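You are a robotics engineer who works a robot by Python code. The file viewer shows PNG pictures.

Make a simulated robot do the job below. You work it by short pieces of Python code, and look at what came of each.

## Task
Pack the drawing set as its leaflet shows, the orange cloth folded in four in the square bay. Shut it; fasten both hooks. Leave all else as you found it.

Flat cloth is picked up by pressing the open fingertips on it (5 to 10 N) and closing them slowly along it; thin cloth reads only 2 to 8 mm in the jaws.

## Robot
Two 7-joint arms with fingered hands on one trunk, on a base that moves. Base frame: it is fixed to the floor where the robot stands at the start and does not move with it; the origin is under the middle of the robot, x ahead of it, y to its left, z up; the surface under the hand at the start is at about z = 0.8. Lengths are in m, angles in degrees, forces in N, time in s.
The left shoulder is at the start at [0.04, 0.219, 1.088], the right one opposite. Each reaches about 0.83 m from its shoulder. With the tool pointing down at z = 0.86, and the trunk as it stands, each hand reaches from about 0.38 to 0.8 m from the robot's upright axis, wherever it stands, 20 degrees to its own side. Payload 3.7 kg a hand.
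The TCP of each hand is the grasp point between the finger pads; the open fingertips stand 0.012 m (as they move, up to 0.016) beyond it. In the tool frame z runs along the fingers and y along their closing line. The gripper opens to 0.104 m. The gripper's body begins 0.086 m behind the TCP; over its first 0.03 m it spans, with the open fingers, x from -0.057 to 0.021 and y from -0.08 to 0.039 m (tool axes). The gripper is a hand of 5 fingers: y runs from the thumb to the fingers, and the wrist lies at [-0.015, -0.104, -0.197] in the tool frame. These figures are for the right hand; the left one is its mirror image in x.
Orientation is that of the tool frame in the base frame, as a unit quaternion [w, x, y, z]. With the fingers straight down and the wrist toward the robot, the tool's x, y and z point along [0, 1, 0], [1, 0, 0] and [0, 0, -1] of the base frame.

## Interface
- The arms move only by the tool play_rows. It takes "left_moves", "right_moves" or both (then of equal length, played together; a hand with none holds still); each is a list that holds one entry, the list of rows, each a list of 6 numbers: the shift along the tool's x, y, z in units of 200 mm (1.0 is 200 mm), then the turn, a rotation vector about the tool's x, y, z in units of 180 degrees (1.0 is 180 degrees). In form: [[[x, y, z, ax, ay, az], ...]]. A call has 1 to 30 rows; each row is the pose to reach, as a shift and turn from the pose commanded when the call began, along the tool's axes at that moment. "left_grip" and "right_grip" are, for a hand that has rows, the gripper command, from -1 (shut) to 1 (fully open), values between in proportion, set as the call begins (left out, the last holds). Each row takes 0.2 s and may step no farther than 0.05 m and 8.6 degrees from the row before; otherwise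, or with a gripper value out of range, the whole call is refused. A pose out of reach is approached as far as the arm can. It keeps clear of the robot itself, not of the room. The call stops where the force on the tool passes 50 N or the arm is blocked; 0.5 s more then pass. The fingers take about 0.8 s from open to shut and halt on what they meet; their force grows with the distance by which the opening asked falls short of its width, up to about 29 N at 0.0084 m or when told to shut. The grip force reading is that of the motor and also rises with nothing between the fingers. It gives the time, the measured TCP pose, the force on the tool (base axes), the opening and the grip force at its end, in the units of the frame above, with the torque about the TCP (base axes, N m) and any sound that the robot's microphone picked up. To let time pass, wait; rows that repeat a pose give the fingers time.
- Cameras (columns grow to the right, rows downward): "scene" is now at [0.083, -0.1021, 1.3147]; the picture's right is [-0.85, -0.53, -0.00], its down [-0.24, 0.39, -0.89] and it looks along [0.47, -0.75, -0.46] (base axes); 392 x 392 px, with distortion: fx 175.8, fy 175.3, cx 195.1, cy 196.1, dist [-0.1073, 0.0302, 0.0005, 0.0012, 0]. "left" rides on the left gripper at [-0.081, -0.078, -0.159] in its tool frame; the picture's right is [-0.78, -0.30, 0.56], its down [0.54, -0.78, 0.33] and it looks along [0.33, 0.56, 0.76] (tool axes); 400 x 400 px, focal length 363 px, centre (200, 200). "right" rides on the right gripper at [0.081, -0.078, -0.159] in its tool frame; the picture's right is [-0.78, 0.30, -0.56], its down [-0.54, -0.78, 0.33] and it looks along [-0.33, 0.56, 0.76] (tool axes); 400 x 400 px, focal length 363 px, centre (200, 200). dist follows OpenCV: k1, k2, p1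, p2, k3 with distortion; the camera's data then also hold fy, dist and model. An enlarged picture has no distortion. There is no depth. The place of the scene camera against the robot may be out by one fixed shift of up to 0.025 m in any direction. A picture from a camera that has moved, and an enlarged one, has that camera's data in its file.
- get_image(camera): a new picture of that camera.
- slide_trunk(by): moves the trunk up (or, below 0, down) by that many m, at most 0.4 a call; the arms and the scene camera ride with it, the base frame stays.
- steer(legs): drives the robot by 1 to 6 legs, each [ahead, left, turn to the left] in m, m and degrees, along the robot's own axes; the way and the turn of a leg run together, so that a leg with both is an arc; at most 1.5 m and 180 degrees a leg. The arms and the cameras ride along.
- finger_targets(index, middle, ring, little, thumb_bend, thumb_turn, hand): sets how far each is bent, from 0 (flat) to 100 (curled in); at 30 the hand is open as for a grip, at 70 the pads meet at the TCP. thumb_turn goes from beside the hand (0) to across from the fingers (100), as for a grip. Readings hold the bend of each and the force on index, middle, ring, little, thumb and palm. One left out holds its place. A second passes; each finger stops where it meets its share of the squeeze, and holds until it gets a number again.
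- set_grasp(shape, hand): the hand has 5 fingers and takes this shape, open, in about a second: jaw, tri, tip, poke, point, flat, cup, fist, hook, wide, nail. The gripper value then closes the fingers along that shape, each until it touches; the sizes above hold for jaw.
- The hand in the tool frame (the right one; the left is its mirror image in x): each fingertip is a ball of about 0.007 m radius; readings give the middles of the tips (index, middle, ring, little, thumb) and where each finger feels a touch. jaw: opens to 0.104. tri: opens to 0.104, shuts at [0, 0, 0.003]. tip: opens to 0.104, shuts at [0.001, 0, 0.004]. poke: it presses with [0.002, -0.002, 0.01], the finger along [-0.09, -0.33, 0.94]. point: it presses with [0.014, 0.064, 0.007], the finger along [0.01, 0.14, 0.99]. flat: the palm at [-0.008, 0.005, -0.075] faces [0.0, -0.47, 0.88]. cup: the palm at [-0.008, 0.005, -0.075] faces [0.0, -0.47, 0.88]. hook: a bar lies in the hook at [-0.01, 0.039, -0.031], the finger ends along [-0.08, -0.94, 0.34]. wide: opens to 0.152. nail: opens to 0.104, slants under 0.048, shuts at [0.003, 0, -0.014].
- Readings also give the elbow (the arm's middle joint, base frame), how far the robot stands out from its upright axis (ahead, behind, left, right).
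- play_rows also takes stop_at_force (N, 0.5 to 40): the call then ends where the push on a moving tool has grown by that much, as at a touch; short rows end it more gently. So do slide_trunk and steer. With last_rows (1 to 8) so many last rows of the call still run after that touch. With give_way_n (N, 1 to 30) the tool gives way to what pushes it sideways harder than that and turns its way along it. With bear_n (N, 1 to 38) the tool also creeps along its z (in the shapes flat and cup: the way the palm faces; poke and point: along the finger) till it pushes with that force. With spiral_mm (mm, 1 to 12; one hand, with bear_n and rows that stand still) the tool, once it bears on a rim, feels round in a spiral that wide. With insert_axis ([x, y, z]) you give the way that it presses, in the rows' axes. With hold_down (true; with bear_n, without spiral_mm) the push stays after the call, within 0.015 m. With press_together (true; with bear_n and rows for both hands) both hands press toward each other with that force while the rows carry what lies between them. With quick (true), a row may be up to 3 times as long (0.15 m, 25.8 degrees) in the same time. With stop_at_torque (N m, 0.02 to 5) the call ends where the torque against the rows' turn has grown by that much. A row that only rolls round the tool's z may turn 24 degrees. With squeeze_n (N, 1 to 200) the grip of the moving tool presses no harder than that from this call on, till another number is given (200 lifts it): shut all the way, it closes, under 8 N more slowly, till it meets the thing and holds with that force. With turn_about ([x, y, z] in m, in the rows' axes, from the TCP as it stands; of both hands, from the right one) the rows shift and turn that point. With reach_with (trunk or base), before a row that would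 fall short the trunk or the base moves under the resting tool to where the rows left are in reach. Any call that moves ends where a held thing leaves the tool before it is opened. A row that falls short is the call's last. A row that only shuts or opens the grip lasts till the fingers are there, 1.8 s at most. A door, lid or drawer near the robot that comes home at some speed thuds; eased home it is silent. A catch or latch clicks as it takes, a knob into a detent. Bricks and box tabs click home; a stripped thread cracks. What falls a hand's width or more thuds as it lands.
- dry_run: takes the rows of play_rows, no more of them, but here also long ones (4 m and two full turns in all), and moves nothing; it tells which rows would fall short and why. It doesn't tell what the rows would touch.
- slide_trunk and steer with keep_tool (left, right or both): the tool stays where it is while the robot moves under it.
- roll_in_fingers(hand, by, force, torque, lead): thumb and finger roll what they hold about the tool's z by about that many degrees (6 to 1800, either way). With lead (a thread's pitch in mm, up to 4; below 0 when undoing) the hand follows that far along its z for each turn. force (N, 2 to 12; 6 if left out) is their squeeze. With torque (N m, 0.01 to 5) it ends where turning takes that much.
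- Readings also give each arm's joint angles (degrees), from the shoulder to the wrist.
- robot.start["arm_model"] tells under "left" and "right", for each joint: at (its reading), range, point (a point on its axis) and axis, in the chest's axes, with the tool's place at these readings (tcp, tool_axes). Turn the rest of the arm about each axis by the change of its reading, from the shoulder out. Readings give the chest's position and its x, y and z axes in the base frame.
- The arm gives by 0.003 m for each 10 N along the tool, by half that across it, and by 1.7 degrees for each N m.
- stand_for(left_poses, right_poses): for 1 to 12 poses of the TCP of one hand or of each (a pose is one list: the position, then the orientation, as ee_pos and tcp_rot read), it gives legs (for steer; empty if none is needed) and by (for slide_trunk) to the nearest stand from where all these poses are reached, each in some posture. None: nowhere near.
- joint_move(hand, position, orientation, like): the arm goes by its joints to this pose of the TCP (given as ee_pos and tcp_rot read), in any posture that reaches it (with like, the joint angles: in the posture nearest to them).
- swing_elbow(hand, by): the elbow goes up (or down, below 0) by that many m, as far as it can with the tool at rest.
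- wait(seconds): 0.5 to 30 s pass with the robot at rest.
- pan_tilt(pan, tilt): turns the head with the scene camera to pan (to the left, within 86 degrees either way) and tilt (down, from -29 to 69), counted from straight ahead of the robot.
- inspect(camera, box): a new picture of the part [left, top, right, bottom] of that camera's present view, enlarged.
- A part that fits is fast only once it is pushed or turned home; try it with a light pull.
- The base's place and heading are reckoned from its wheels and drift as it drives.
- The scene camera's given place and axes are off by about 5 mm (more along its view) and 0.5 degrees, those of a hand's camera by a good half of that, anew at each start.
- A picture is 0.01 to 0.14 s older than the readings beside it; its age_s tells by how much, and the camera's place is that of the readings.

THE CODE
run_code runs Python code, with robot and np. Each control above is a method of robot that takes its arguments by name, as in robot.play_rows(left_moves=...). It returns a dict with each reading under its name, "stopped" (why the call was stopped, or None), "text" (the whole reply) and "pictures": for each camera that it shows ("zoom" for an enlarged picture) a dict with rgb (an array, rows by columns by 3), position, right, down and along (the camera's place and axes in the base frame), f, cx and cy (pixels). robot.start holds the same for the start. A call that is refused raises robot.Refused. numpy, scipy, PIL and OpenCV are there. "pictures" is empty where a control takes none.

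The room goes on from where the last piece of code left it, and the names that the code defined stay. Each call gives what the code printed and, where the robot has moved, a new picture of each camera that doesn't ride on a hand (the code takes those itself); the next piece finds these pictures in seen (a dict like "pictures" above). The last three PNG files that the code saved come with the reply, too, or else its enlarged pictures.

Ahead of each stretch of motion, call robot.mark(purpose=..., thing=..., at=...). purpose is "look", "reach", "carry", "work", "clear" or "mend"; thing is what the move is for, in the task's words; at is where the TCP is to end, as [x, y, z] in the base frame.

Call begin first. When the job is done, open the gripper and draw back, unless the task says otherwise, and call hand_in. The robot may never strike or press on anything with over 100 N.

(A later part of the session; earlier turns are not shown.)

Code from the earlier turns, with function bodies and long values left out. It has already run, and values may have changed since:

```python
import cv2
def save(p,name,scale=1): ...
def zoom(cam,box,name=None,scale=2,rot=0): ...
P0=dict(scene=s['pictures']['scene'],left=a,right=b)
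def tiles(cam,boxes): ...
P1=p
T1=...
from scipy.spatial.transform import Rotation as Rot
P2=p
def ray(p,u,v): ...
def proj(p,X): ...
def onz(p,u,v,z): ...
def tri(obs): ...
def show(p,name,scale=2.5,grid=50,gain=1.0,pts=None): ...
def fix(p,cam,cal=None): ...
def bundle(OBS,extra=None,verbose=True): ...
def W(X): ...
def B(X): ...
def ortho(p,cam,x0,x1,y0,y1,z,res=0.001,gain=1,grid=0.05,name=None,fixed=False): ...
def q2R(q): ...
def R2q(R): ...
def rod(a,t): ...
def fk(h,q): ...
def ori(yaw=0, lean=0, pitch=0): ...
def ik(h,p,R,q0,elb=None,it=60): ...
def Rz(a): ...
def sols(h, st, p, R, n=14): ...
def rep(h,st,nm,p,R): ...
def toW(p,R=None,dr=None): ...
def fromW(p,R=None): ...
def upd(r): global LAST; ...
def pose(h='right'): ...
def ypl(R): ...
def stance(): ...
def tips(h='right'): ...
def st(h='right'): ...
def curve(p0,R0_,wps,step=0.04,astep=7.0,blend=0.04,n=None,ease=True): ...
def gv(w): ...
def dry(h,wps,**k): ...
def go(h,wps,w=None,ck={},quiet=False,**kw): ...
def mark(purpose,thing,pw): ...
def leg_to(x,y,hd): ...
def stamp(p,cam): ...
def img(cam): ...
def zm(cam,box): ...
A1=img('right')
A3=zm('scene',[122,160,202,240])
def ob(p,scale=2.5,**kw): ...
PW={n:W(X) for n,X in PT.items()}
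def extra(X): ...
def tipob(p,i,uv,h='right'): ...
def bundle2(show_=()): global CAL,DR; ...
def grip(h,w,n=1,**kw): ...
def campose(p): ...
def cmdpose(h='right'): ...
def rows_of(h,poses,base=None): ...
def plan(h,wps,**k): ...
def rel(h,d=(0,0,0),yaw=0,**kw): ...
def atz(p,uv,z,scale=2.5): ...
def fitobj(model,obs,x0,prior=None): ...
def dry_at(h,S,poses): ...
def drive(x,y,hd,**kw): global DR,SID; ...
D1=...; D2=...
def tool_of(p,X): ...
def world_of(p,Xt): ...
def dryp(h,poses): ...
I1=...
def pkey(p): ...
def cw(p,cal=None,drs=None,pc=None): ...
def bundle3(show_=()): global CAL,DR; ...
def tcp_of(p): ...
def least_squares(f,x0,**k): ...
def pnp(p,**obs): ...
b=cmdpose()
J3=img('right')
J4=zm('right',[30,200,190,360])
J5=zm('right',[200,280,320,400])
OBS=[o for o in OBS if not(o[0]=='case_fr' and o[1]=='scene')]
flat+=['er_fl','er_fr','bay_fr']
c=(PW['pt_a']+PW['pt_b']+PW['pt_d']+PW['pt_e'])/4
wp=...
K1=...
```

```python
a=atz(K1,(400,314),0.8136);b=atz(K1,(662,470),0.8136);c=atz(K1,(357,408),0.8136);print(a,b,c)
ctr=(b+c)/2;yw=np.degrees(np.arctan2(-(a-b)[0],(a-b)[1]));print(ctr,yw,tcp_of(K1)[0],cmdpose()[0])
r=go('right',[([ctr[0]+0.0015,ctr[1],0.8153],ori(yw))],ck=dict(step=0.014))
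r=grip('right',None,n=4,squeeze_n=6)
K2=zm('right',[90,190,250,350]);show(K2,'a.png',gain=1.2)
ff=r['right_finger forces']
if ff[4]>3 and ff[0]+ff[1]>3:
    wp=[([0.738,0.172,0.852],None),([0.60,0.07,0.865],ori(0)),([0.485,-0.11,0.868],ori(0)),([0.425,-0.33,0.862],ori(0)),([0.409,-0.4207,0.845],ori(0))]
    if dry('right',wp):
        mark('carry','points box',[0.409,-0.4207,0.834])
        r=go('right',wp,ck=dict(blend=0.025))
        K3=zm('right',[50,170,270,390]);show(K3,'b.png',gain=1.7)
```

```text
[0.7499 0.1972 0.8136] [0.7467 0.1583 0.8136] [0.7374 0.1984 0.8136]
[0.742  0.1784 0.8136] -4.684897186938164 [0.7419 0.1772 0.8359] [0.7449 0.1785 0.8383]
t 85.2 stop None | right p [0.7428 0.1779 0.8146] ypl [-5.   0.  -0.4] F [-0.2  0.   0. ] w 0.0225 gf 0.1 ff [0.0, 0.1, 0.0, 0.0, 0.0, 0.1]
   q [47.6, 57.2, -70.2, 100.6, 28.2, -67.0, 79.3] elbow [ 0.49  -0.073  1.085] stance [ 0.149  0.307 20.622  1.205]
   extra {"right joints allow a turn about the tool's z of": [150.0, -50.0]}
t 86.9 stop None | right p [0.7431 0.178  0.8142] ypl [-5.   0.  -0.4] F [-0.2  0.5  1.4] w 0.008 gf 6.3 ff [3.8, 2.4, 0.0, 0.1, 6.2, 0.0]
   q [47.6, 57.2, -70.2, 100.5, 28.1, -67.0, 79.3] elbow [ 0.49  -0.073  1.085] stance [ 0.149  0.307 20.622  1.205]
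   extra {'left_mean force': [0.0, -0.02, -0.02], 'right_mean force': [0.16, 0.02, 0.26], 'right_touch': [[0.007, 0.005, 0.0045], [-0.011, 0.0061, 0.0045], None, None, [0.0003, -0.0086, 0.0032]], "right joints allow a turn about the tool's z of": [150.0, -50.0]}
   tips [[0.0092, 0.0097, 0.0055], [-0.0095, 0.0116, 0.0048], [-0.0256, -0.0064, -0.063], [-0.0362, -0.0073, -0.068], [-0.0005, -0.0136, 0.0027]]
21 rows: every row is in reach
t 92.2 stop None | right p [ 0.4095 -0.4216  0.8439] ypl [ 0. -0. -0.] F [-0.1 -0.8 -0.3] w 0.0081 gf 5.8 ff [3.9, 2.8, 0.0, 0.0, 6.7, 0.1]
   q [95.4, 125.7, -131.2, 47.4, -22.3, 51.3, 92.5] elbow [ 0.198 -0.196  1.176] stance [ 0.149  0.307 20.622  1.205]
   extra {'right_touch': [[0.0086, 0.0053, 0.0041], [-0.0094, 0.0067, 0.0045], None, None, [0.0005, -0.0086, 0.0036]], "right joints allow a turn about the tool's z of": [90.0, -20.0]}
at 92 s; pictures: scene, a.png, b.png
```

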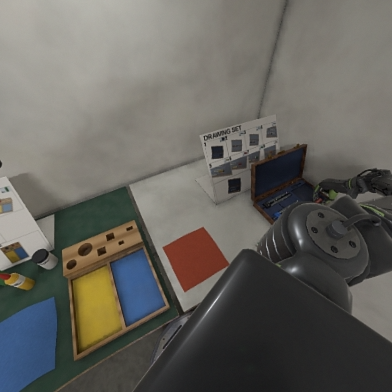

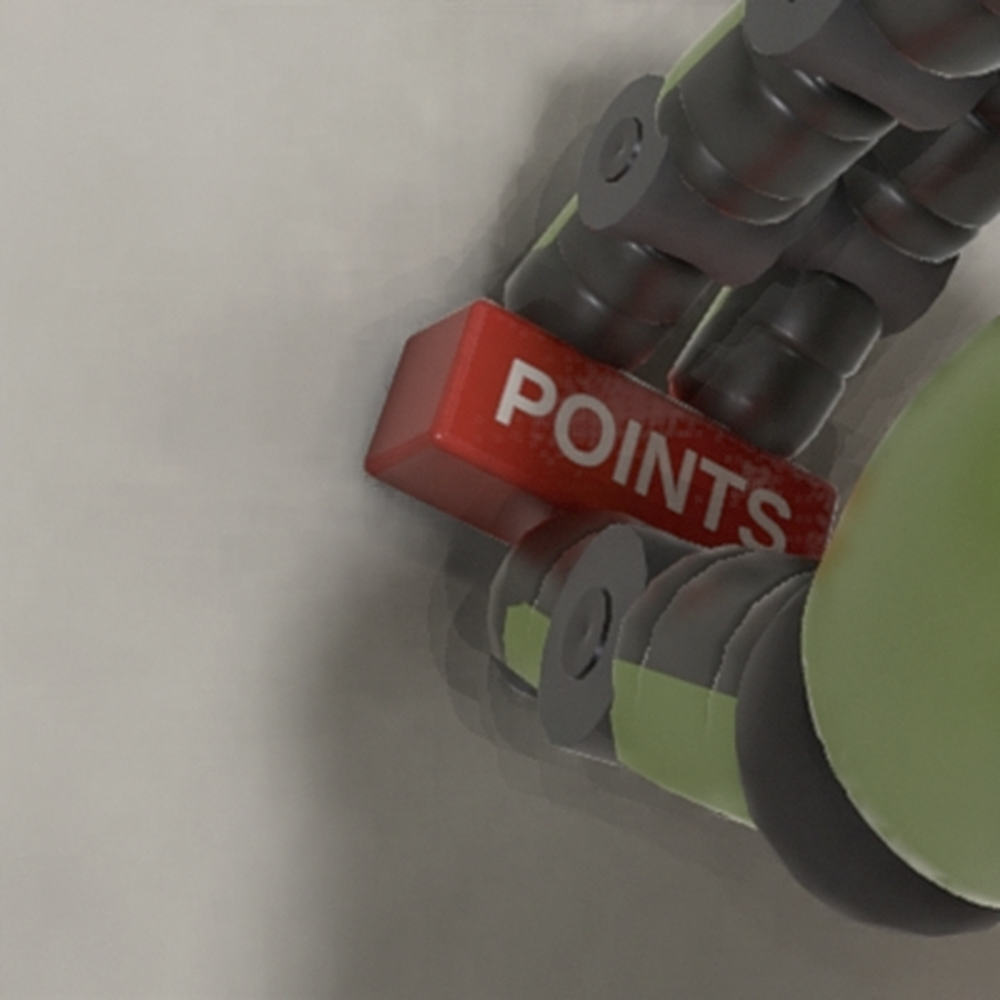

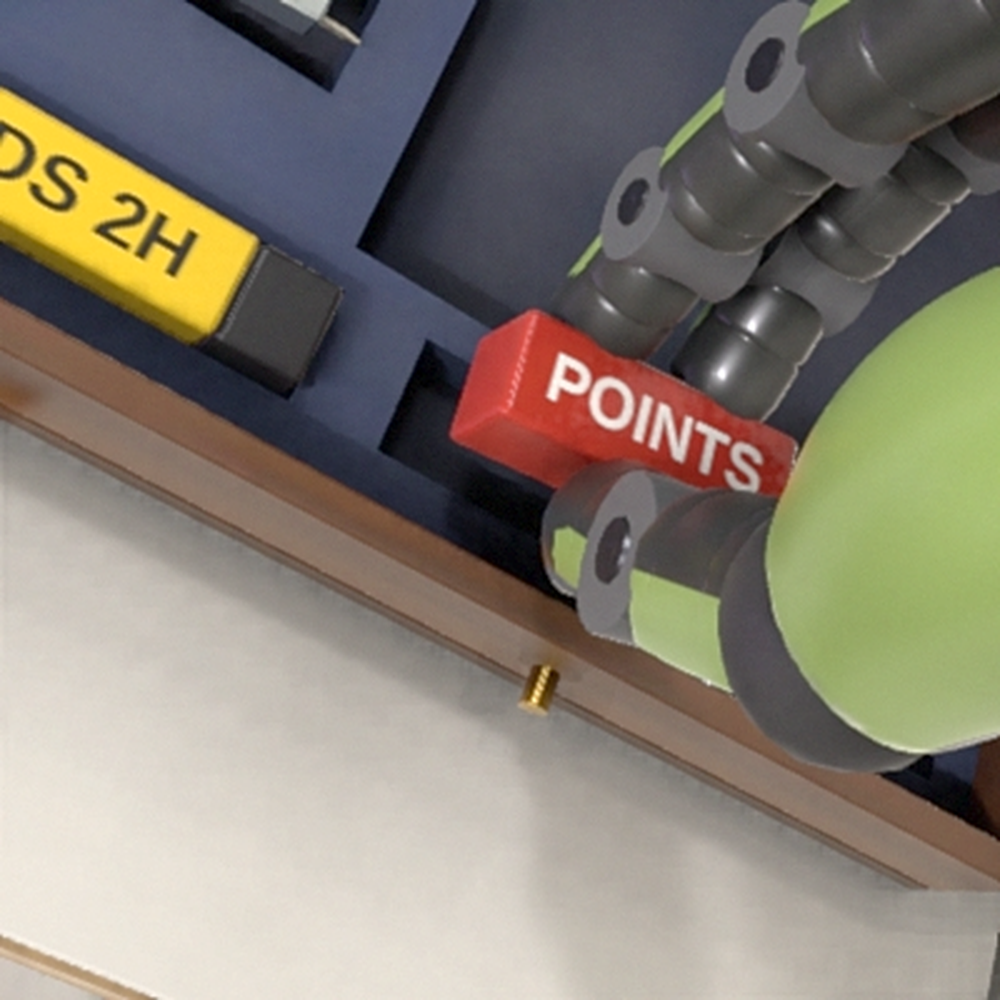

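```python
pnp(K3,s2_fr=(331,93),bay_fl=(357,246),ld_fr=(289,399),pts_bl=(426,338),pts_fl=(378,450),pin2=(533,708),er_fr=(931,777))
QT=[tool_of(K2,atz(K2,uv,z)) for uv,z in [((482,297),0.8136),((434,440),0.8136),((362,469),0.8005),((839,487),0.8136)]];print(np.array(QT))
Q=[]
for Xt,uv in zip(QT,[(538,307),(501,413),(449,438),(797,442)]):
    Xw=world_of(K3,Xt);Q.append(atz(K3,uv,Xw[2]));print(Xw,Q[-1])
ctr=(Q[1]+Q[3])/2;yw=np.degrees(np.arctan2(-(Q[0]-Q[3])[0],(Q[0]-Q[3])[1]));print(ctr,yw,tcp_of(K3)[0],cmdpose()[0],ypl(tcp_of(K3)[1]))
print(np.mean([PW[n] for n in ('pts_bl','pts_fl','pts_br','pts_fr')],0))
```

```text
pnp [-0.8 -0.3 -0.5] [-0.04  0.07 -0.12] rms 0.89
[[ 0.0206  0.0032 -0.0001]
 [ 0.0197 -0.0101 -0.    ]
 [ 0.0197 -0.0098  0.0131]
 [-0.0183  0.0058 -0.0002]]
[ 0.4126 -0.4006  0.8427] [ 0.413  -0.4013  0.8427]
[ 0.3993 -0.4016  0.8426] [ 0.3993 -0.4021  0.8426]
[ 0.3995 -0.4015  0.8295] [ 0.3991 -0.4022  0.8295]
[ 0.4152 -0.4396  0.8427] [ 0.4159 -0.4402  0.8427]
[ 0.4076 -0.4211  0.8427] 4.349452291118921 [ 0.4094 -0.4212  0.8425] [ 0.4086 -0.4202  0.8444] [-0.0652 -0.1029 -0.2328]
[ 0.4073 -0.4208  0.8142]
at 92 s; pictures: scene
```

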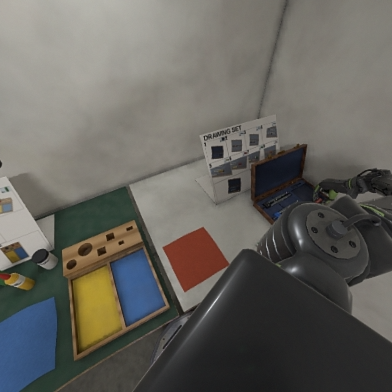

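```python
p,R=cmdpose()
r=go('right',[([p[0]+0.0001,p[1]-0.0002,0.8345],Rz(-4.6)@R)],ck=dict(n=4),stop_at_force=1.5)
K4=zm('right',[50,170,270,390]);show(K4,'b.png',gain=1.7)
```

```text
t 93.9 stop stopped in row 4 (right hand): the force on the tool changed by as much as was asked; the commanded pose now lies on the row's line, as far along as the tool got | right p [ 0.4101 -0.4221  0.8355] ypl [-4.4 -0.4 -0.2] F [-0.3 -0.1 -0.3] w 0.0083 gf 6.1 ff [4.1, 3.0, 0.0, 0.1, 7.4, 0.0]
   q [95.7, 126.2, -132.5, 49.2, -21.7, 47.1, 95.6] elbow [ 0.196 -0.191  1.175] stance [ 0.149  0.307 20.622  1.205]
   extra {'right_touch': [[0.0074, 0.0065, 0.0032], [-0.0105, 0.0067, 0.0043], None, None, [-0.0003, -0.0075, 0.0027]], "right joints allow a turn about the tool's z of": [90.0, -20.0], 'stopped in row 4 (right hand)': "the force on the tool changed by as much as was asked; the commanded pose now lies on the row's line, as far along as the tool got"}
at 94 s; pictures: scene, b.png
```

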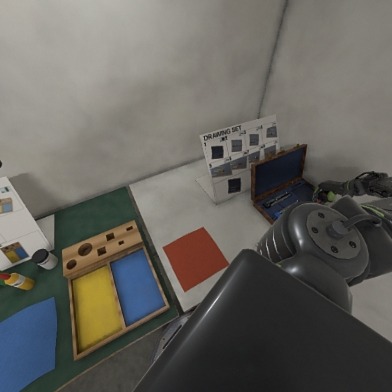

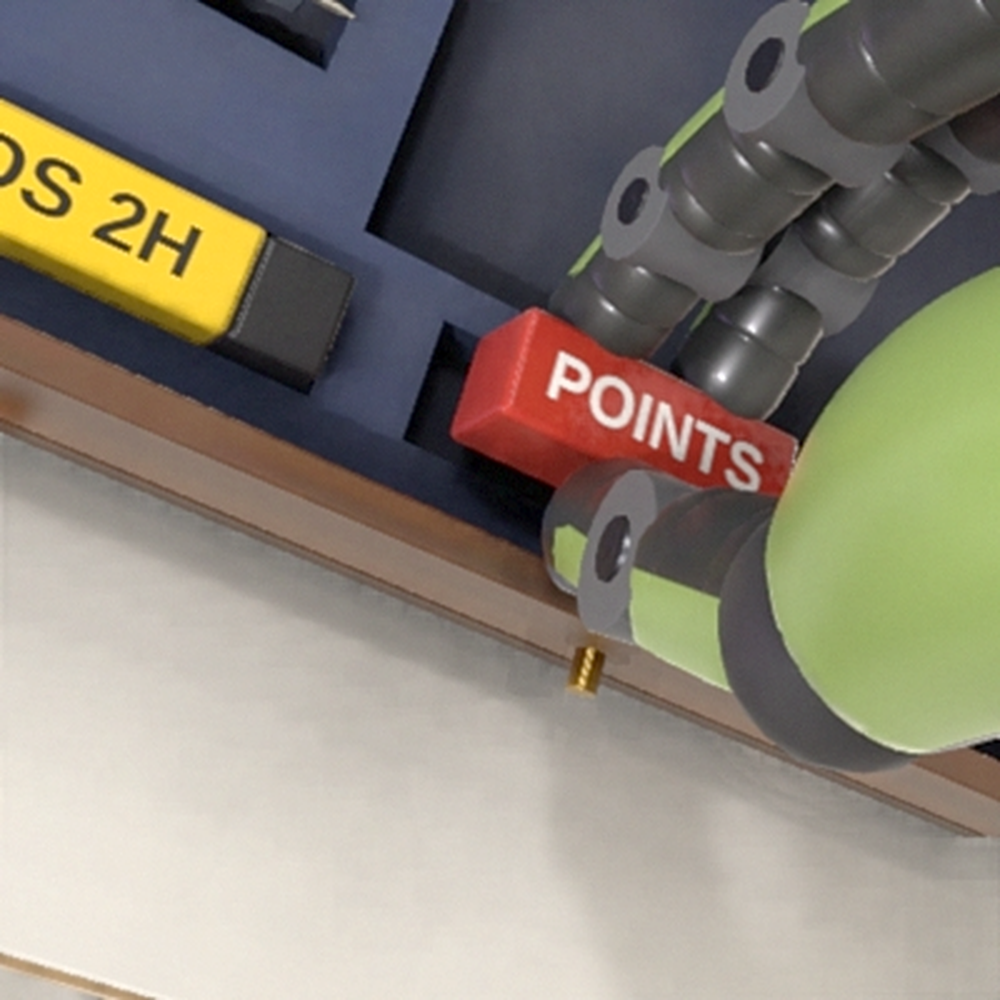

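```python
pnp(K4,s2_fr=(325,71),bay_fl=(365,230),ld_fr=(306,394),pts_bl=(443,321),pts_fl=(403,438),pin2=(582,690))
Q=[]
for Xt,uv in zip(QT,[(538,305),(501,412),(449,436),(797,442)]):
    Xw=world_of(K4,Xt);Q.append(atz(K4,uv,Xw[2]));print(Q[-1])
ctr=(Q[1]+Q[3])/2;yw=np.degrees(np.arctan2(-(Q[0]-Q[3])[0],(Q[0]-Q[3])[1]));e=np.array([0.4073,-0.4208])-ctr[:2];print(ctr,yw,e)
def release(thing,w,pre=(0,0,0),up=0.04):
    b=cmdpose();mark('clear',thing,b[0]+[0,0,up])
    r=upd(robot.play_rows(right_moves=[rows_of('right',[(b[0]+[0,0,z*up/0.04],b[1]) for z in (0.0,0.0,0.002,0.010,0.025,0.036,0.040)],b)],right_grip=gv(w)));st()
if np.abs(e).max()<0.0008 and abs(yw)<1.5:
    release('points box',0.018)
    K5=img('right');show(K5,'a.png',gain=1.7)
```

```text
pnp [ 0.6 -0.2  0.2] [ 0.01 -0.14 -0.09] rms 0.81
[ 0.4137 -0.403   0.8337]
[ 0.3999 -0.4027  0.8336]
[ 0.3998 -0.4028  0.8205]
[ 0.4134 -0.442   0.8335]
[ 0.4067 -0.4224  0.8335] -0.4400086595554404 [0.0006 0.0016]
at 94 s; pictures: none, as the robot has not moved
```

```python
p_before=pose()[0]
r=rel('right',[0.0003,0.0014,0],ck=dict(n=1))
K4b=zm('right',[50,170,270,390])
def track(pa,pb,uv,half=22):
    # find in pb the patch around uv (display px) of pa
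    A=cv2.cvtColor(pa['rgb'],cv2.COLOR_RGB2GRAY).astype(np.float32);Bq=cv2.cvtColor(pb['rgb'],cv2.COLOR_RGB2GRAY).astype(np.float32)
    x,y=int(round(uv[0]/2.5)),int(round(uv[1]/2.5));h=half//2;T=A[y-h:y+h+1,x-h:x+h+1];S=16
    x0,y0=max(x-h-S,0),max(y-h-S,0);M=cv2.matchTemplate(Bq[y0:y+h+S+1,x0:x+h+S+1],T,cv2.TM_CCOEFF_NORMED)
    j,i=np.unravel_index(M.argmax(),M.shape)
    sub=lambda a,b,c:0.5*(a-c)/(a-2*b+c)
    di=sub(M[j,i-1],M[j,i],M[j,i+1]) if 0<i<M.shape[1]-1 else 0;dj=sub(M[j-1,i],M[j,i],M[j+1,i]) if 0<j<M.shape[0]-1 else 0
    return (uv[0]+2.5*(x0+i+di+h-x),uv[1]+2.5*(y0+j+dj+h-y))
pnp(K4b,**{n:track(K4,K4b,uv) for n,uv in dict(s2_fr=(325,71),bay_fl=(365,230),ld_fr=(306,394),pts_fl=(403,438),pin2=(582,690)).items()})
Q=[atz(K4b,uv,world_of(K4b,Xt)[2]) for Xt,uv in zip(QT,[(538,305),(501,412),(449,436),(797,442)])]
ctr=(Q[1]+Q[3])/2;e=np.array([0.4073,-0.4208])-ctr[:2];print(ctr,e)
if np.abs(e).max()<0.0009:
    release('points box',0.018)
    K5=img('right');show(K5,'a.png',gain=1.7)
else: show(K4b,'a.png',gain=1.7)
```

```text
t 94.6 stop None | right p [ 0.408  -0.4197  0.8346] ypl [-4.4 -0.4 -0.2] F [-0.3 -0.   0.2] w 0.0083 gf 6.5 ff [4.0, 2.8, 0.0, 0.1, 7.0, 0.1]
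   q [95.5, 126.3, -132.5, 49.7, -21.7, 46.8, 95.7] elbow [ 0.197 -0.19   1.175] stance [ 0.149  0.307 20.622  1.205]
   extra {'right_touch': [[0.0086, 0.0057, 0.0042], [-0.0102, 0.0069, 0.0042], None, None, [0.0, -0.0077, 0.0026]], "right joints allow a turn about the tool's z of": [90.0, -20.0]}
pnp [ 0.3 -0.5 -0.4] [ 0.04 -0.1  -0.16] rms 0.78
[ 0.4069 -0.4212  0.8336] [0.0004 0.0004]
t 97.0 stop None | right p [ 0.4098 -0.4179  0.8738] ypl [-4.5 -0.3  0. ] F [ 0.4 -1.3 -0.3] w 0.0184 gf 0.0 ff [0.0, 0.0, 0.0, 0.1, 0.0, 0.0]
   q [85.4, 128.2, -124.8, 56.1, -20.7, 46.3, 98.8] elbow [ 0.187 -0.189  1.209] stance [ 0.149  0.307 20.622  1.205]
   extra {"right joints allow a turn about the tool's z of": [90.0, -30.0]}
at 97 s; pictures: scene, a.png
```

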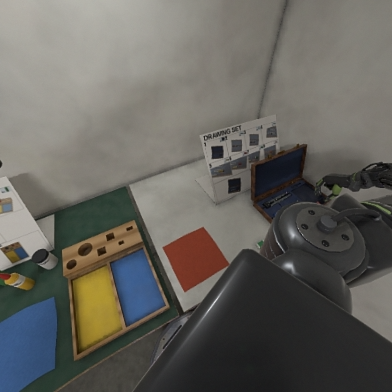

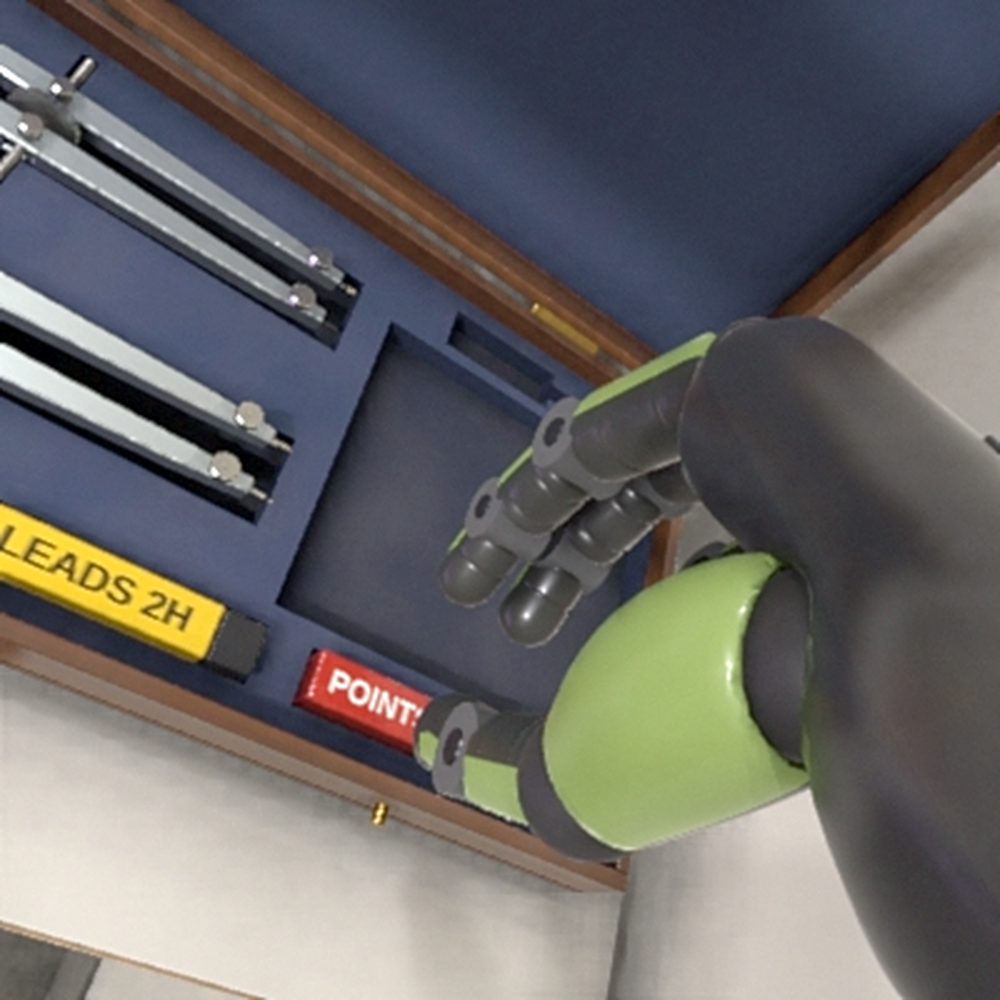

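```python
for p_ in (P0['scene'],P1,P2): p_.setdefault('cam','scene');p_.setdefault('sid',0);p_.setdefault('heading',-0.2)
def T3(*obs): 
    X,e=tri([(cw(p),uv[0]/s,uv[1]/s) for p,uv,s in obs]);return X.round(4),e
print('tl',T3((P1,(555,280),2.5),(P0['scene'],(191,481),2.5),(A1,(331,293),2.5),(D1,(501,335),2.5)))
print('tr',T3((P1,(831,293),2.5),(P0['scene'],(440,423),2.5),(D1,(693,286),2.5)))
print('bl',T3((A1,(40,568),2.5),(I1,(530,156),2.5),(A3,(866,541),2.5)))
print('fin edge',[ (lambda o,d:(o+d*(-0.119-o[1])/d[1]).round(3))(*ray(cw(D2),u/2.5,v/2.5)) for u,v in ((741,290),(870,252),(998,216))])
print('lid',PW['lid_tl'],PW['lid_tr'],PW['hinge1a'])
seq=[([0.42,-0.32,0.875],ori(0,5)),([0.43,-0.22,0.88],ori(60,10)),([0.42,-0.14,0.87],ori(120,15)),([0.3905,-0.08,0.84],ori(179,15)),([0.3905,-0.08,0.812],ori(179,15)),([0.41,-0.1,0.87],ori(150,15)),([0.42,-0.2,0.87],ori(80,15)),([0.42,-0.33,0.87],ori(0,15)),([0.409,-0.472,0.85],ori(0,15)),([0.409,-0.472,0.833],ori(0,15))]
dryp('right',seq)
```

```text
tl (array([ 0.7839, -0.0351,  1.0658]), [0.0019, 0.0012, 0.0017, 0.0024])
tr (array([ 0.7746, -0.4407,  1.0692]), [0.0001, 0.0024, 0.0026])
bl (array([ 0.6345, -0.0385,  0.8028]), [0.0022, 0.0008, 0.0015])
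fin edge [array([ 0.818, -0.119,  0.802]), array([ 0.798, -0.119,  0.87 ]), array([ 0.782, -0.119,  0.922])]
lid [ 0.6251 -0.1791  0.9778] [ 0.6094 -0.5064  0.9866] [ 0.5564 -0.2295  0.8238]
right hand would fall short: row 4, 5, 6 (row 4: joint 4 at its end (1 is at the shoulder); short by 0.034 m and 134.0 degrees; another posture of the arm reaches the last pose; with reach_with the robot looks for a place from which the rows are in reach)
at 97 s; pictures: scene
```

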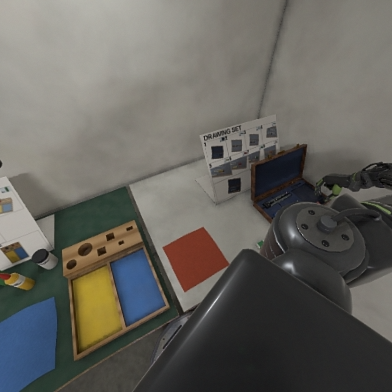

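```python
def rows_of(h,poses,base=None):
    p0,R0_=base if base is not None else cmdpose(h);out=[];prev=np.zeros(3)
    for p,R in poses:
        v=Rot.from_matrix(R0_.T@R).as_rotvec();n=np.linalg.norm(v)
        if n>1e-6:
            v2=v*(n-2*np.pi)/n
            if np.linalg.norm(v2-prev)<np.linalg.norm(v-prev): v=v2
        prev=v;out.append([float(x) for x in np.r_[R0_.T@(np.array(p,float)-p0)/0.2,v/np.pi]])
    return out
dryp('right',seq)
seq2=seq[:8]+[([0.409,-0.472,0.85],ori(0,20)),([0.409,-0.472,0.833],ori(0,20))]
dryp('right',seq2)
```

```text
every row is in reach
every row is in reach
at 97 s; pictures: scene
```

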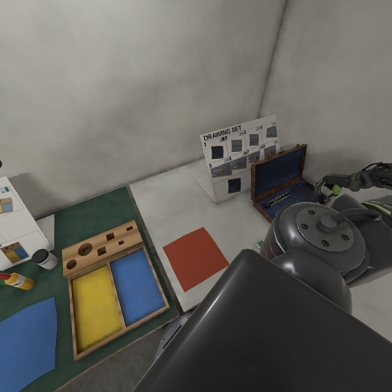

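```python
er=[atz(I1,uv,0.8112) for uv in [(309,825),(272,925),(479,909)]];print(er)
print([atz(T1[5],uv,0.8112)[:2] for uv in [(375,566),(378,686),(682,586),(695,711)]])
mark('reach','eraser',[0.390,-0.080,0.813])
r=upd(robot.set_grasp(shape='tip',hand='right'));print(r['right_fingertips'],r['right_bend'])
wp=[([0.42,-0.32,0.878],ori(0,5)),([0.43,-0.21,0.88],ori(65,10)),([0.41,-0.12,0.868],ori(130,15)),([0.389,-0.080,0.84],ori(179,15))]
if dry('right',wp,astep=7.8,step=0.045):
    r=go('right',wp,w=0.03,ck=dict(astep=7.8,step=0.045));print(r['right_fingertips'])
    L1=img('right');show(L1,'a.png',gain=1.2)
```

```text
[array([ 0.401 , -0.0576,  0.8112]), array([ 0.3812, -0.0588,  0.8112]), array([ 0.4011, -0.1033,  0.8112])]
[array([ 0.4014, -0.058 ]), array([ 0.3822, -0.0571]), array([ 0.4007, -0.1021]), array([ 0.3809, -0.1015])]
[[-0.001, 0.0555, 0.0025], [-0.0095, -0.0046, -0.0432], [-0.0252, -0.0077, -0.0566], [-0.0355, -0.0082, -0.0621], [-0.0001, -0.0591, 0.0028]] [31.0, 91.0, 95.0, 97.0, 33.0, 98.0]
27 rows: every row is in reach
t 104.7 stop None | right p [ 0.3868 -0.0803  0.8395] ypl [178.6  15.    0.1] F [0.4 0.4 0.3] w 0.0289 gf 0.0 ff [0.1, 0.0, 0.0, 0.1, 0.1, 0.1]
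   q [76.0, 111.5, -117.2, 113.8, -75.4, 82.0, 11.2] elbow [ 0.279 -0.203  1.225] stance [ 0.149  0.307 20.622  1.206]
   extra {"right joints allow a turn about the tool's z of": [330.0, -110.0]}
[[-0.0003, 0.022, 0.0036], [-0.0089, -0.0042, -0.0463], [-0.0248, -0.0076, -0.0542], [-0.036, -0.008, -0.061], [0.0001, -0.0233, 0.0034]]
at 105 s; pictures: scene, a.png
```

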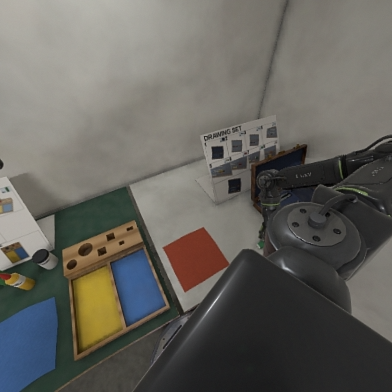

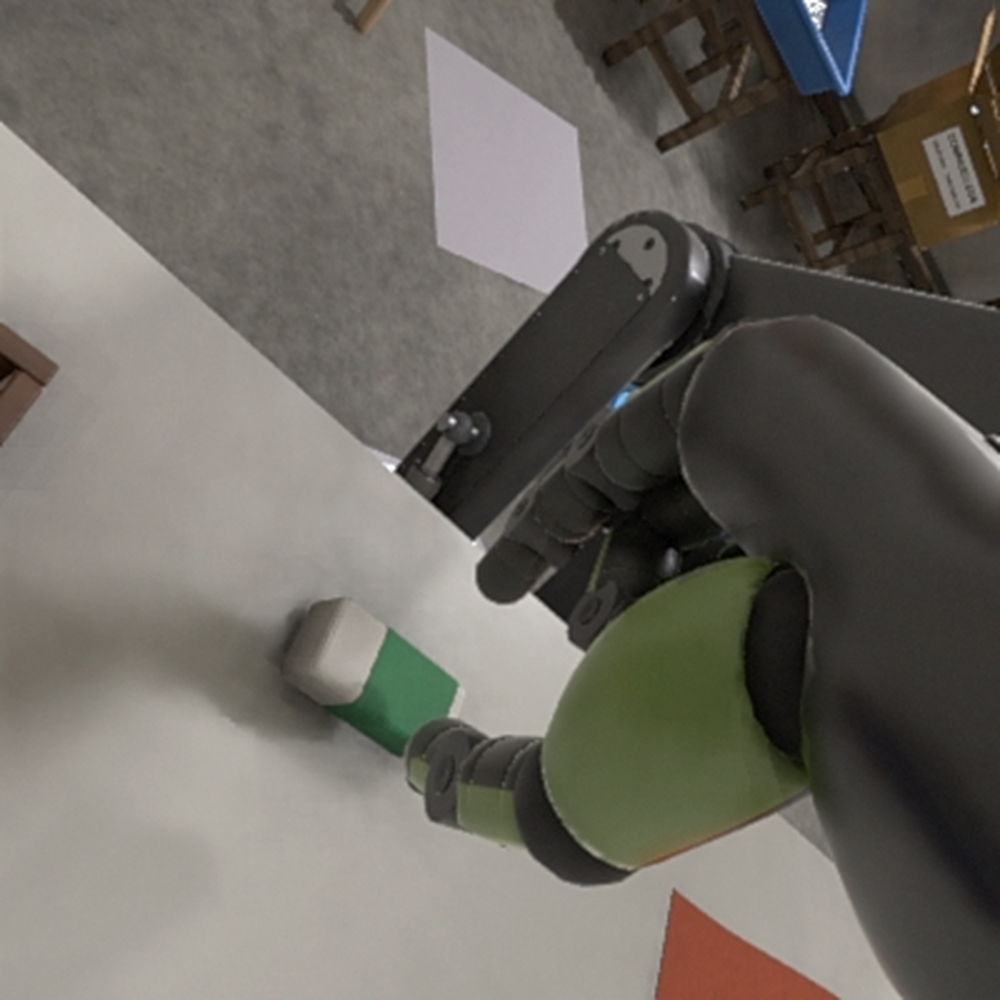

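```python
L2=zm('right',[90,200,230,340]);show(L2,'a.png',gain=1.2)
print(T3((L1,(387,627),2.5),(T1[5],(598,706),2.5),(I1,(403,975),2.5)))
print(T3((L1,(459,683),2.5),(T1[5],(408,690),2.5),(I1,(297,928),2.5)))
print(T3((L1,(357,698),2.5),(T1[5],(587,579),2.5),(I1,(435,882),2.5)))
a,b,c=[atz(L1,uv,0.8115) for uv in [(387,627),(459,683),(357,698)]];print(a,b,c,atz(L1,(327,708),0.8004),atz(L1,(674,888),0.8007))
print(tcp_of(L1)[0],pose()[0],cmdpose()[0])
```

```text
(array([ 0.3818, -0.0873,  0.8139]), [0.002, 0.0021, 0.0014])
(array([ 0.3822, -0.0611,  0.8142]), [0.0021, 0.0018, 0.0016])
(array([ 0.4008, -0.0877,  0.8145]), [0.0014, 0.0016, 0.0009])
[ 0.3819 -0.084   0.8115] [ 0.3823 -0.0571  0.8115] [ 0.4004 -0.0844  0.8115] [ 0.4019 -0.0833  0.8004] [0.3893 0.0701 0.8007]
[ 0.3872 -0.0764  0.8399] [ 0.3868 -0.0803  0.8395] [ 0.3882 -0.0805  0.8391]
at 105 s; pictures: scene, a.png
```

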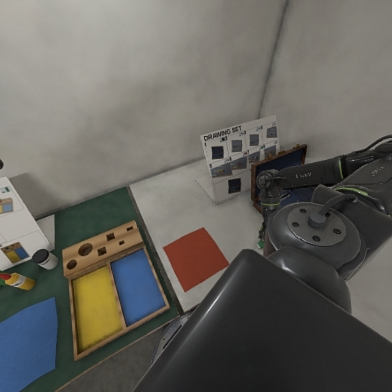

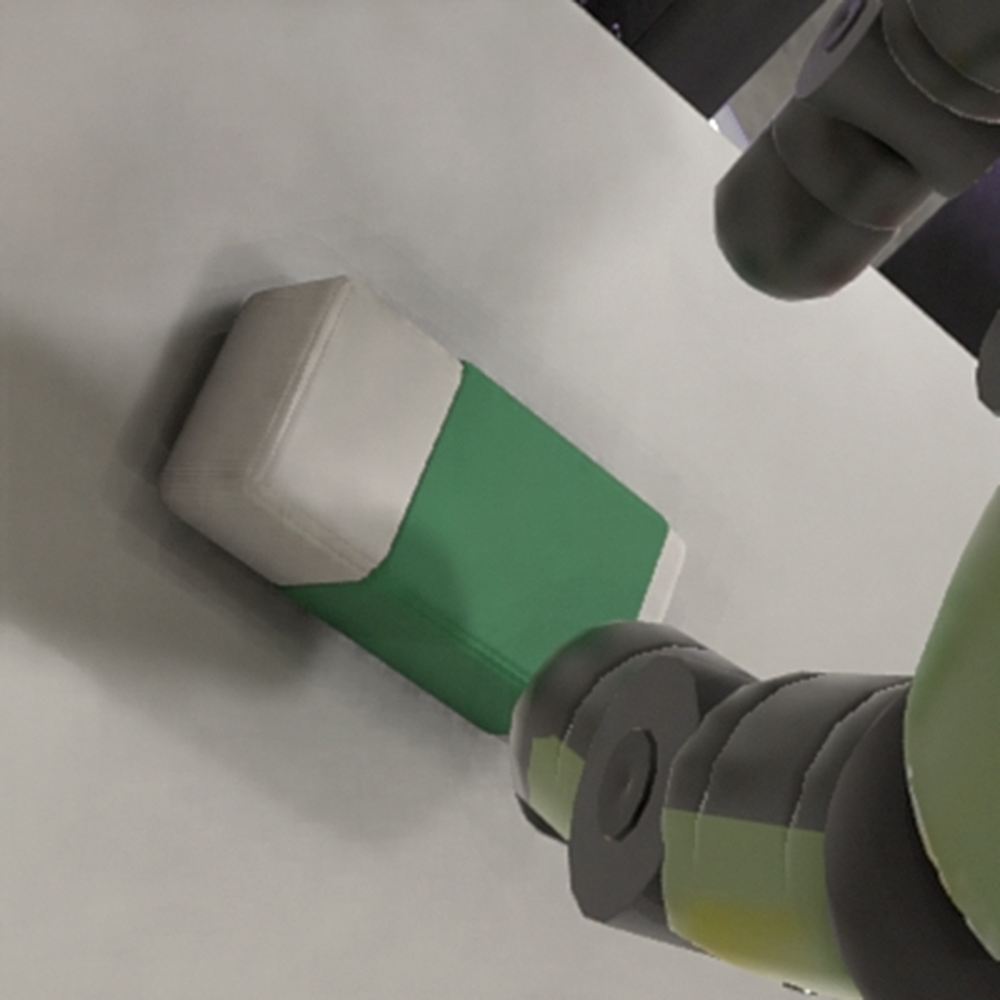

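```python
r=go('right',[([0.3913,-0.0795,0.8128],ori(179.2,15))],ck=dict(step=0.012))
r=grip('right',None,n=4,squeeze_n=7)
L3=zm('right',[110,190,250,330]);show(L3,'a.png',gain=1.2);print(tips())
```

```text
t 105.7 stop None | right p [ 0.3916 -0.0795  0.8118] ypl [179.1  15.1   0.3] F [ 0.4 -0.3 -0.5] w 0.029 gf 0.1 ff [0.0, 0.0, 0.0, 0.1, 0.3, 0.0]
   q [76.6, 107.3, -122.2, 110.5, -75.3, 77.5, 10.0] elbow [ 0.303 -0.199  1.212] stance [ 0.149  0.307 20.622  1.204]
   extra {"right joints allow a turn about the tool's z of": [330.0, -110.0]}
t 107.2 stop None | right p [ 0.3916 -0.0795  0.8118] ypl [179.   15.1   0.3] F [0.5 0.5 0.4] w 0.0175 gf 7.7 ff [6.6, 0.0, 0.0, 0.0, 6.8, 0.0]
   q [76.6, 107.3, -122.2, 110.5, -75.3, 77.5, 10.0] elbow [ 0.298 -0.198  1.214] stance [ 0.149  0.307 20.622  1.204]
   extra {'left_mean force': [0.04, 0.25, 0.14], 'right_mean force': [-0.08, -0.16, 0.32], 'right_touch': [[0.0, 0.0089, 0.0043], None, None, None, [0.0, -0.0115, 0.0029]], "right joints allow a turn about the tool's z of": [330.0, -110.0]}
   tips [[-0.0004, 0.0135, 0.0039], [-0.0095, -0.0028, -0.052], [-0.0256, -0.007, -0.0603], [-0.036, -0.007, -0.0655], [0.0, -0.0162, 0.0034]]
[[ 0.3781 -0.0779  0.8082]
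 [ 0.3946 -0.0839  0.8645]
 [ 0.3991 -0.0706  0.8766]
 [ 0.3993 -0.0619  0.8844]
 [ 0.4078 -0.0789  0.8084]]
at 107 s; pictures: scene, a.png
```

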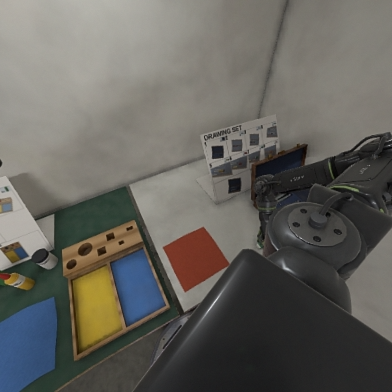

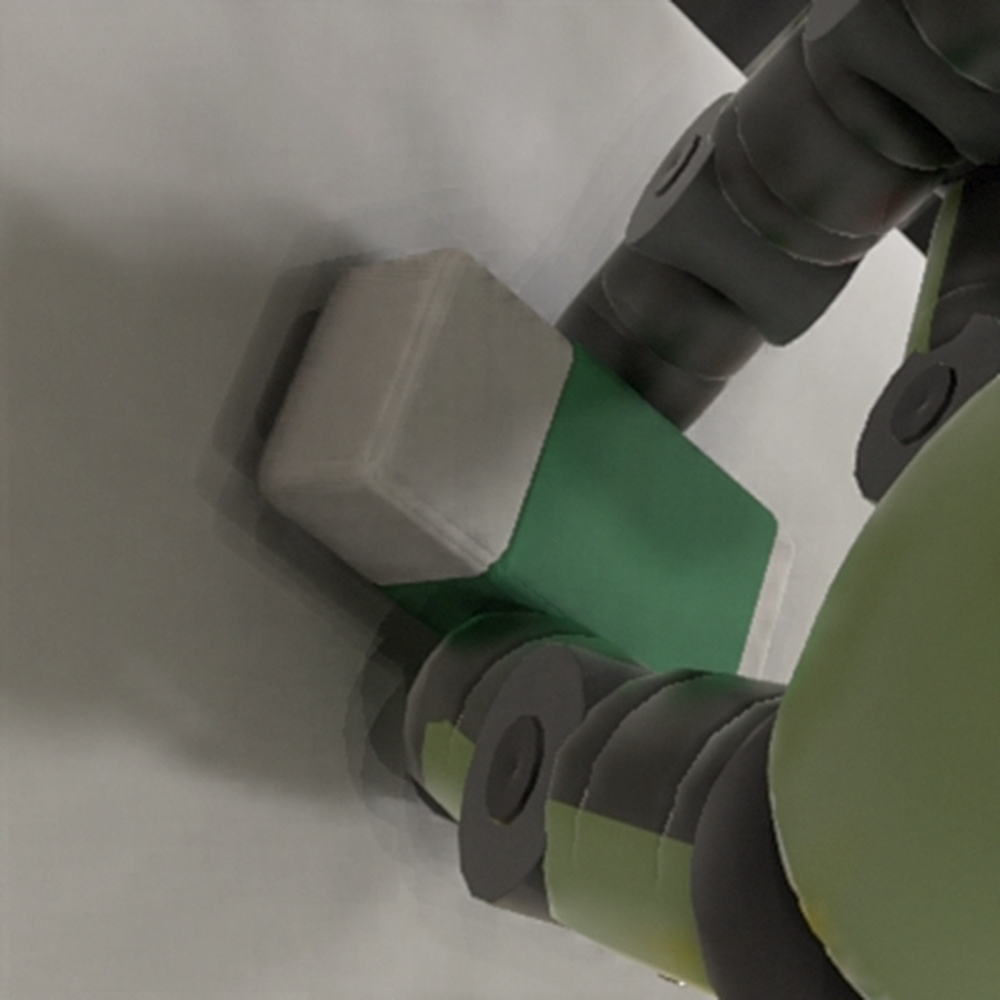

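```python
HS=np.array([[0,0.018,0.004,.008],[0,0.034,-0.01,.011],[0,0.04,-0.04,.012],[0,0.025,-0.085,.017],[0,-0.02,0.003,.008],[0,-0.037,-0.01,.011],[0,-0.05,-0.04,.014],[0,-0.05,-0.08,.021],
 [-0.012,0.022,-0.045,.013],[-0.03,0.02,-0.052,.013],[-0.045,0.015,-0.062,.013],[-0.035,0.014,-0.1,.025],[0,0.014,-0.1,.025],[-0.035,-0.03,-0.12,.026],[0,-0.045,-0.115,.028],[-0.015,-0.07,-0.153,.04],[-0.015,-0.104,-0.197,.054],[0.086,-0.086,-0.171,.026],[0.045,-0.085,-0.165,.015]])
def seg_d(P,a,b):
    ab=b-a;t=np.clip((P-a)@ab/(ab@ab),0,1);return np.linalg.norm(P-a-t[:,None]*ab,axis=1)
def d_slab(P,a,b,y0,y1):  # sheet from a to b in the x-z plane, between y0 and y1
    d=seg_d(P[:,[0,2]],np.array(a),np.array(b));dy=np.maximum(np.maximum(P[:,1]-y1,y0-P[:,1]),0);return np.hypot(d,dy)
def d_fin(P,y):
    A,Bq,C=np.array([0.64,0.802]),np.array([0.82,0.802]),np.array([0.755,1.015]);Q=P[:,[0,2]]
    d=np.minimum.reduce([seg_d(Q,A,Bq),seg_d(Q,Bq,C),seg_d(Q,C,A)])
    cr=lambda a,b:(b[0]-a[0])*(Q[:,1]-a[1])-(b[1]-a[1])*(Q[:,0]-a[0])
    d[(cr(A,Bq)>0)&(cr(Bq,C)>0)&(cr(C,A)>0)]=0
    return np.hypot(d,P[:,1]-y)-0.002
LID_OPEN=True
def clear(P,rad):
    D={'back':0.964-P[:,0],'right':P[:,1]+0.531,'sheet':d_slab(P,(0.636,0.802),(0.784,1.068),-0.447,-0.035)-0.003,'fin':np.minimum(d_fin(P,-0.119),d_fin(P,-0.367))}
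    if LID_OPEN: D['lid']=d_slab(P,(0.565,0.823),(0.617,0.985),-0.508,-0.177)-0.008
    return {k:v-rad for k,v in D.items()}
def hand_pts(h,p,R):
    S=HS.copy()
    if h=='left': S[:,0]*=-1
    return S[:,:3]@R.T+p,S[:,3]
def path_clear(h,wps,**k):
    m={}
    for p,R in curve(*cmdpose(h),wps,**k):
        for n,v in clear(*hand_pts(h,p,R)).items(): m[n]=min(m.get(n,9),round(float(v.min()),3))
    print(m);return min(m.values())
wp=[([0.392,-0.08,0.85],None),([0.41,-0.11,0.87],ori(140,15)),([0.42,-0.21,0.872],ori(65,15)),([0.415,-0.34,0.868],ori(0,15)),([0.4095,-0.470,0.848],ori(0,15))]
ck=dict(astep=8.0,step=0.047,blend=0.03)
if path_clear('right',wp,**ck)>0.012 and dry('right',wp,**ck):
    mark('carry','eraser',[0.4095,-0.472,0.834])
    r=go('right',wp,ck=ck)
    L4=zm('right',[70,170,290,390]);show(L4,'a.png',gain=1.9)
```

```text
{'back': 0.415, 'right': 0.021, 'sheet': 0.177, 'fin': 0.18, 'lid': 0.08}
28 rows: every row is in reach
t 113.3 stop None | right p [ 0.4091 -0.468   0.848 ] ypl [ 0.  14.7  0.4] F [-0.6 -1.   0.3] w 0.0175 gf 6.9 ff [6.5, 0.0, 0.0, 0.0, 6.6, 0.0]
   q [94.2, 126.8, -129.2, 49.9, -23.3, 38.8, 84.3] elbow [ 0.195 -0.191  1.18 ] stance [ 0.149  0.307 20.622  1.202]
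   extra {'right_touch': [[-0.0003, 0.0101, 0.0044], None, None, None, [-0.0001, -0.0103, 0.0037]], "right joints allow a turn about the tool's z of": [170.0, -20.0]}
at 113 s; pictures: scene, a.png
```

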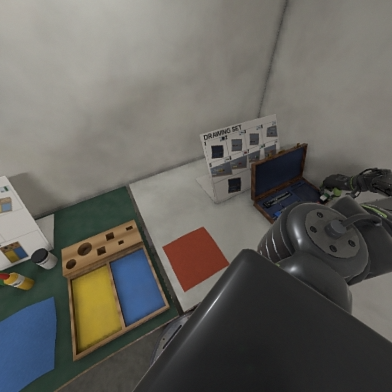

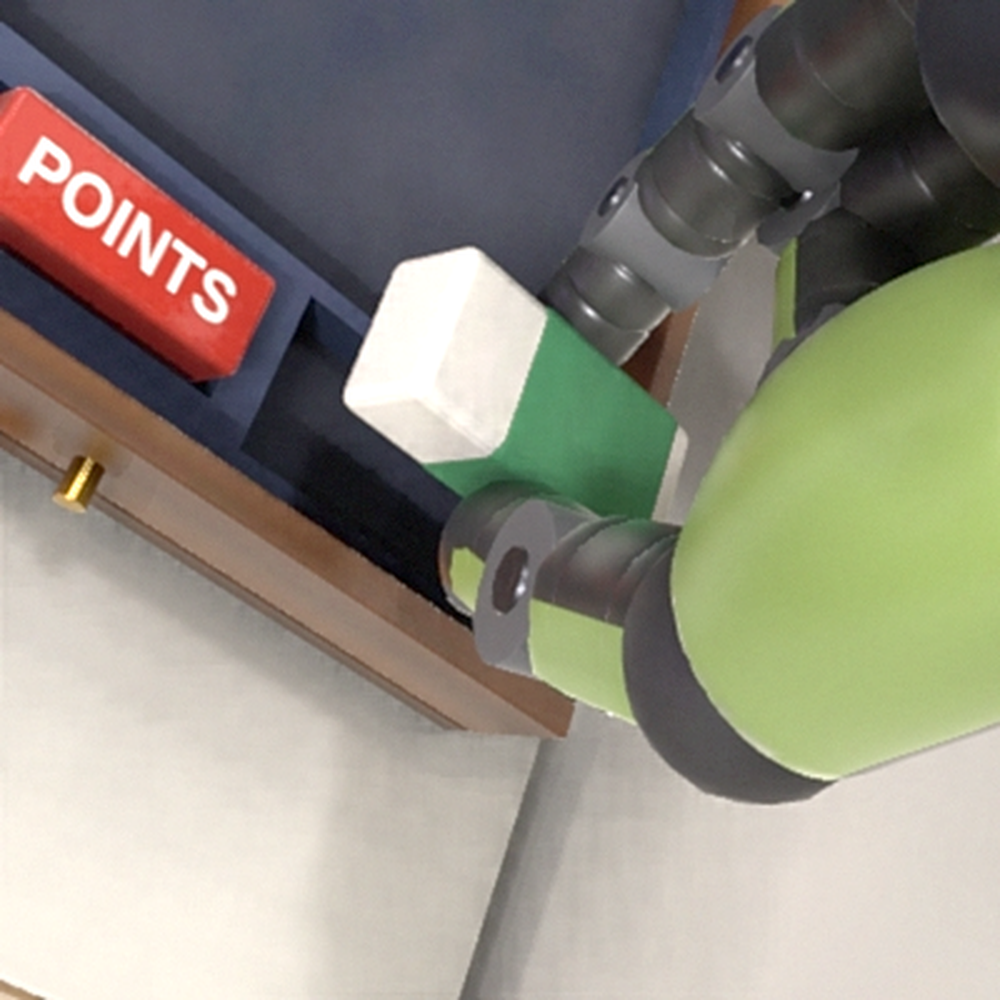

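```python
pnp(L4,er_bl=(314,296),er_fl=(241,449),pts_fr=(208,397),pin2=(68,503),case_fr=(574,703))
ET=[tool_of(L3,atz(L3,uv,z)) for uv,z in [((577,343),0.8116),((778,520),0.8116),((497,565),0.8116),((381,586),0.8008),((258,490),0.8012),((795,541),0.811)]];print(np.array(ET))
def erase_pose(p,uvs):
    Q=[]
    for Xt,uv in zip(ET,uvs):
        Xw=world_of(p,Xt);Q.append(atz(p,uv,Xw[2]));print(Xw,Q[-1])
    yw=np.degrees(np.arctan2(-(Q[0]-Q[1])[0],(Q[0]-Q[1])[1]));print('yaw',yw,'ctr x',(Q[0][0]+Q[2][0])/2,'y by ends',(Q[4][1]+Q[5][1])/2,'y by sleeve',(Q[0][1]+Q[2][1])/2-0.0078);return Q
Q=erase_pose(L4,[(548,307),(677,417),(499,448),(425,465),(342,402),(689,433)])
print(np.mean([PW[n] for n in ('er_bl','er_fl','er_br','er_fr')],0),tcp_of(L4)[0],pose()[0],cmdpose()[0])
```

```text
pnp [0.5 1.9 2.2] [ 0.52 -0.26 -1.43] rms 3.90
[[ 0.0084  0.0097 -0.0018]
 [-0.0172  0.0098  0.0051]
 [ 0.0083 -0.0094 -0.0018]
 [ 0.0118 -0.0109  0.0084]
 [ 0.025  -0.0109  0.0045]
 [-0.0202  0.0097  0.0065]]
[ 0.4176 -0.4597  0.8484] [ 0.4177 -0.4596  0.8484]
[ 0.417  -0.4862  0.848 ] [ 0.4176 -0.4861  0.848 ]
[ 0.3985 -0.4594  0.8484] [ 0.3988 -0.4595  0.8484]
[ 0.397  -0.4584  0.8376] [ 0.397  -0.4586  0.8376]
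[ 0.3973 -0.4446  0.8382] [ 0.3971 -0.4442  0.8382]
[ 0.4169 -0.4894  0.8474] [ 0.4173 -0.4896  0.8474]
yaw -0.21667553438111264 ctr x 0.40824427871440083 y by ends -0.4669197018890164 y by sleeve -0.4673429332938209
[ 0.4079 -0.4718  0.8142] [ 0.4077 -0.4681  0.8487] [ 0.4091 -0.468   0.848 ] [ 0.4096 -0.4696  0.8478]
at 113 s; pictures: scene
```

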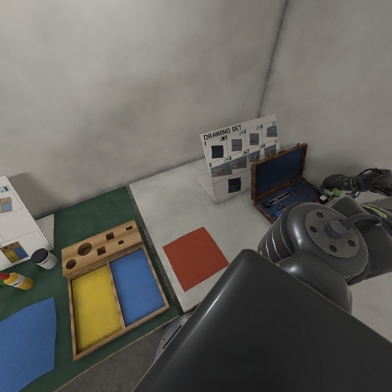

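```python
print(PW['case_fr'])
pnp(L4,er_bl=(314,296),er_fl=(241,449),pts_fr=(208,397),pin2=(68,503))
Q=erase_pose(L4,[(548,307),(677,417),(499,448),(425,465),(342,402),(689,433)])
print(tcp_of(L4)[0],atz(L4,(574,703),0.823),atz(L4,(566,738),0.823))
```

```text
[ 0.3855 -0.5066  0.8235]
pnp [ 0.8 -0.1 -1.3] [ 0.06  0.02 -0.03] rms 1.19
[ 0.4199 -0.4607  0.8454] [ 0.4201 -0.4604  0.8454]
[ 0.4201 -0.4871  0.8452] [ 0.4206 -0.4869  0.8452]
[ 0.4009 -0.4608  0.8455] [ 0.4011 -0.4608  0.8455]
[ 0.3994 -0.4599  0.8347] [ 0.3993 -0.4601  0.8347]
[ 0.3993 -0.4462  0.8352] [ 0.399  -0.4456  0.8352]
[ 0.42   -0.4904  0.8446] [ 0.4204 -0.4905  0.8446]
yaw 1.1788068434843901 ctr x 0.4105983772148686 y by ends -0.4680493903840361 y by sleeve -0.4684049497088705
[ 0.4103 -0.4692  0.8458] [ 0.3905 -0.5065  0.823 ] [ 0.386 -0.507  0.823]
at 113 s; pictures: none, as the robot has not moved
```

```python
p,R=cmdpose()
r=go('right',[([p[0]-0.0023,p[1]-0.0032,0.841],Rz(-1.1)@R),([p[0]-0.0023,p[1]-0.0032,0.8345],Rz(-1.1)@R)],ck=dict(step=0.004,blend=0.001),stop_at_force=1.5)
L5=zm('right',[70,170,290,390]);show(L5,'a.png',gain=1.9)
```

```text
t 115.3 stop stopped in row 6 (right hand): the force on the tool changed by as much as was asked; the commanded pose now lies on the row's line, as far along as the tool got | right p [ 0.4052 -0.4726  0.8344] ypl [-0.8 15.1 -0. ] F [-0.2  0.6 -0.7] w 0.0171 gf 7.1 ff [6.5, 0.0, 0.1, 0.0, 6.8, 0.1]
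   q [98.0, 126.2, -132.2, 46.7, -23.4, 38.8, 83.3] elbow [ 0.197 -0.19   1.165] stance [ 0.149  0.307 20.622  1.202]
   extra {'right_touch': [[0.0, 0.0089, 0.0043], None, None, None, [-0.0001, -0.0104, 0.0035]], "right joints allow a turn about the tool's z of": [160.0, -20.0], 'stopped in row 6 (right hand)': "the force on the tool changed by as much as was asked; the commanded pose now lies on the row's line, as far along as the tool got"}
at 115 s; pictures: scene, a.png
```

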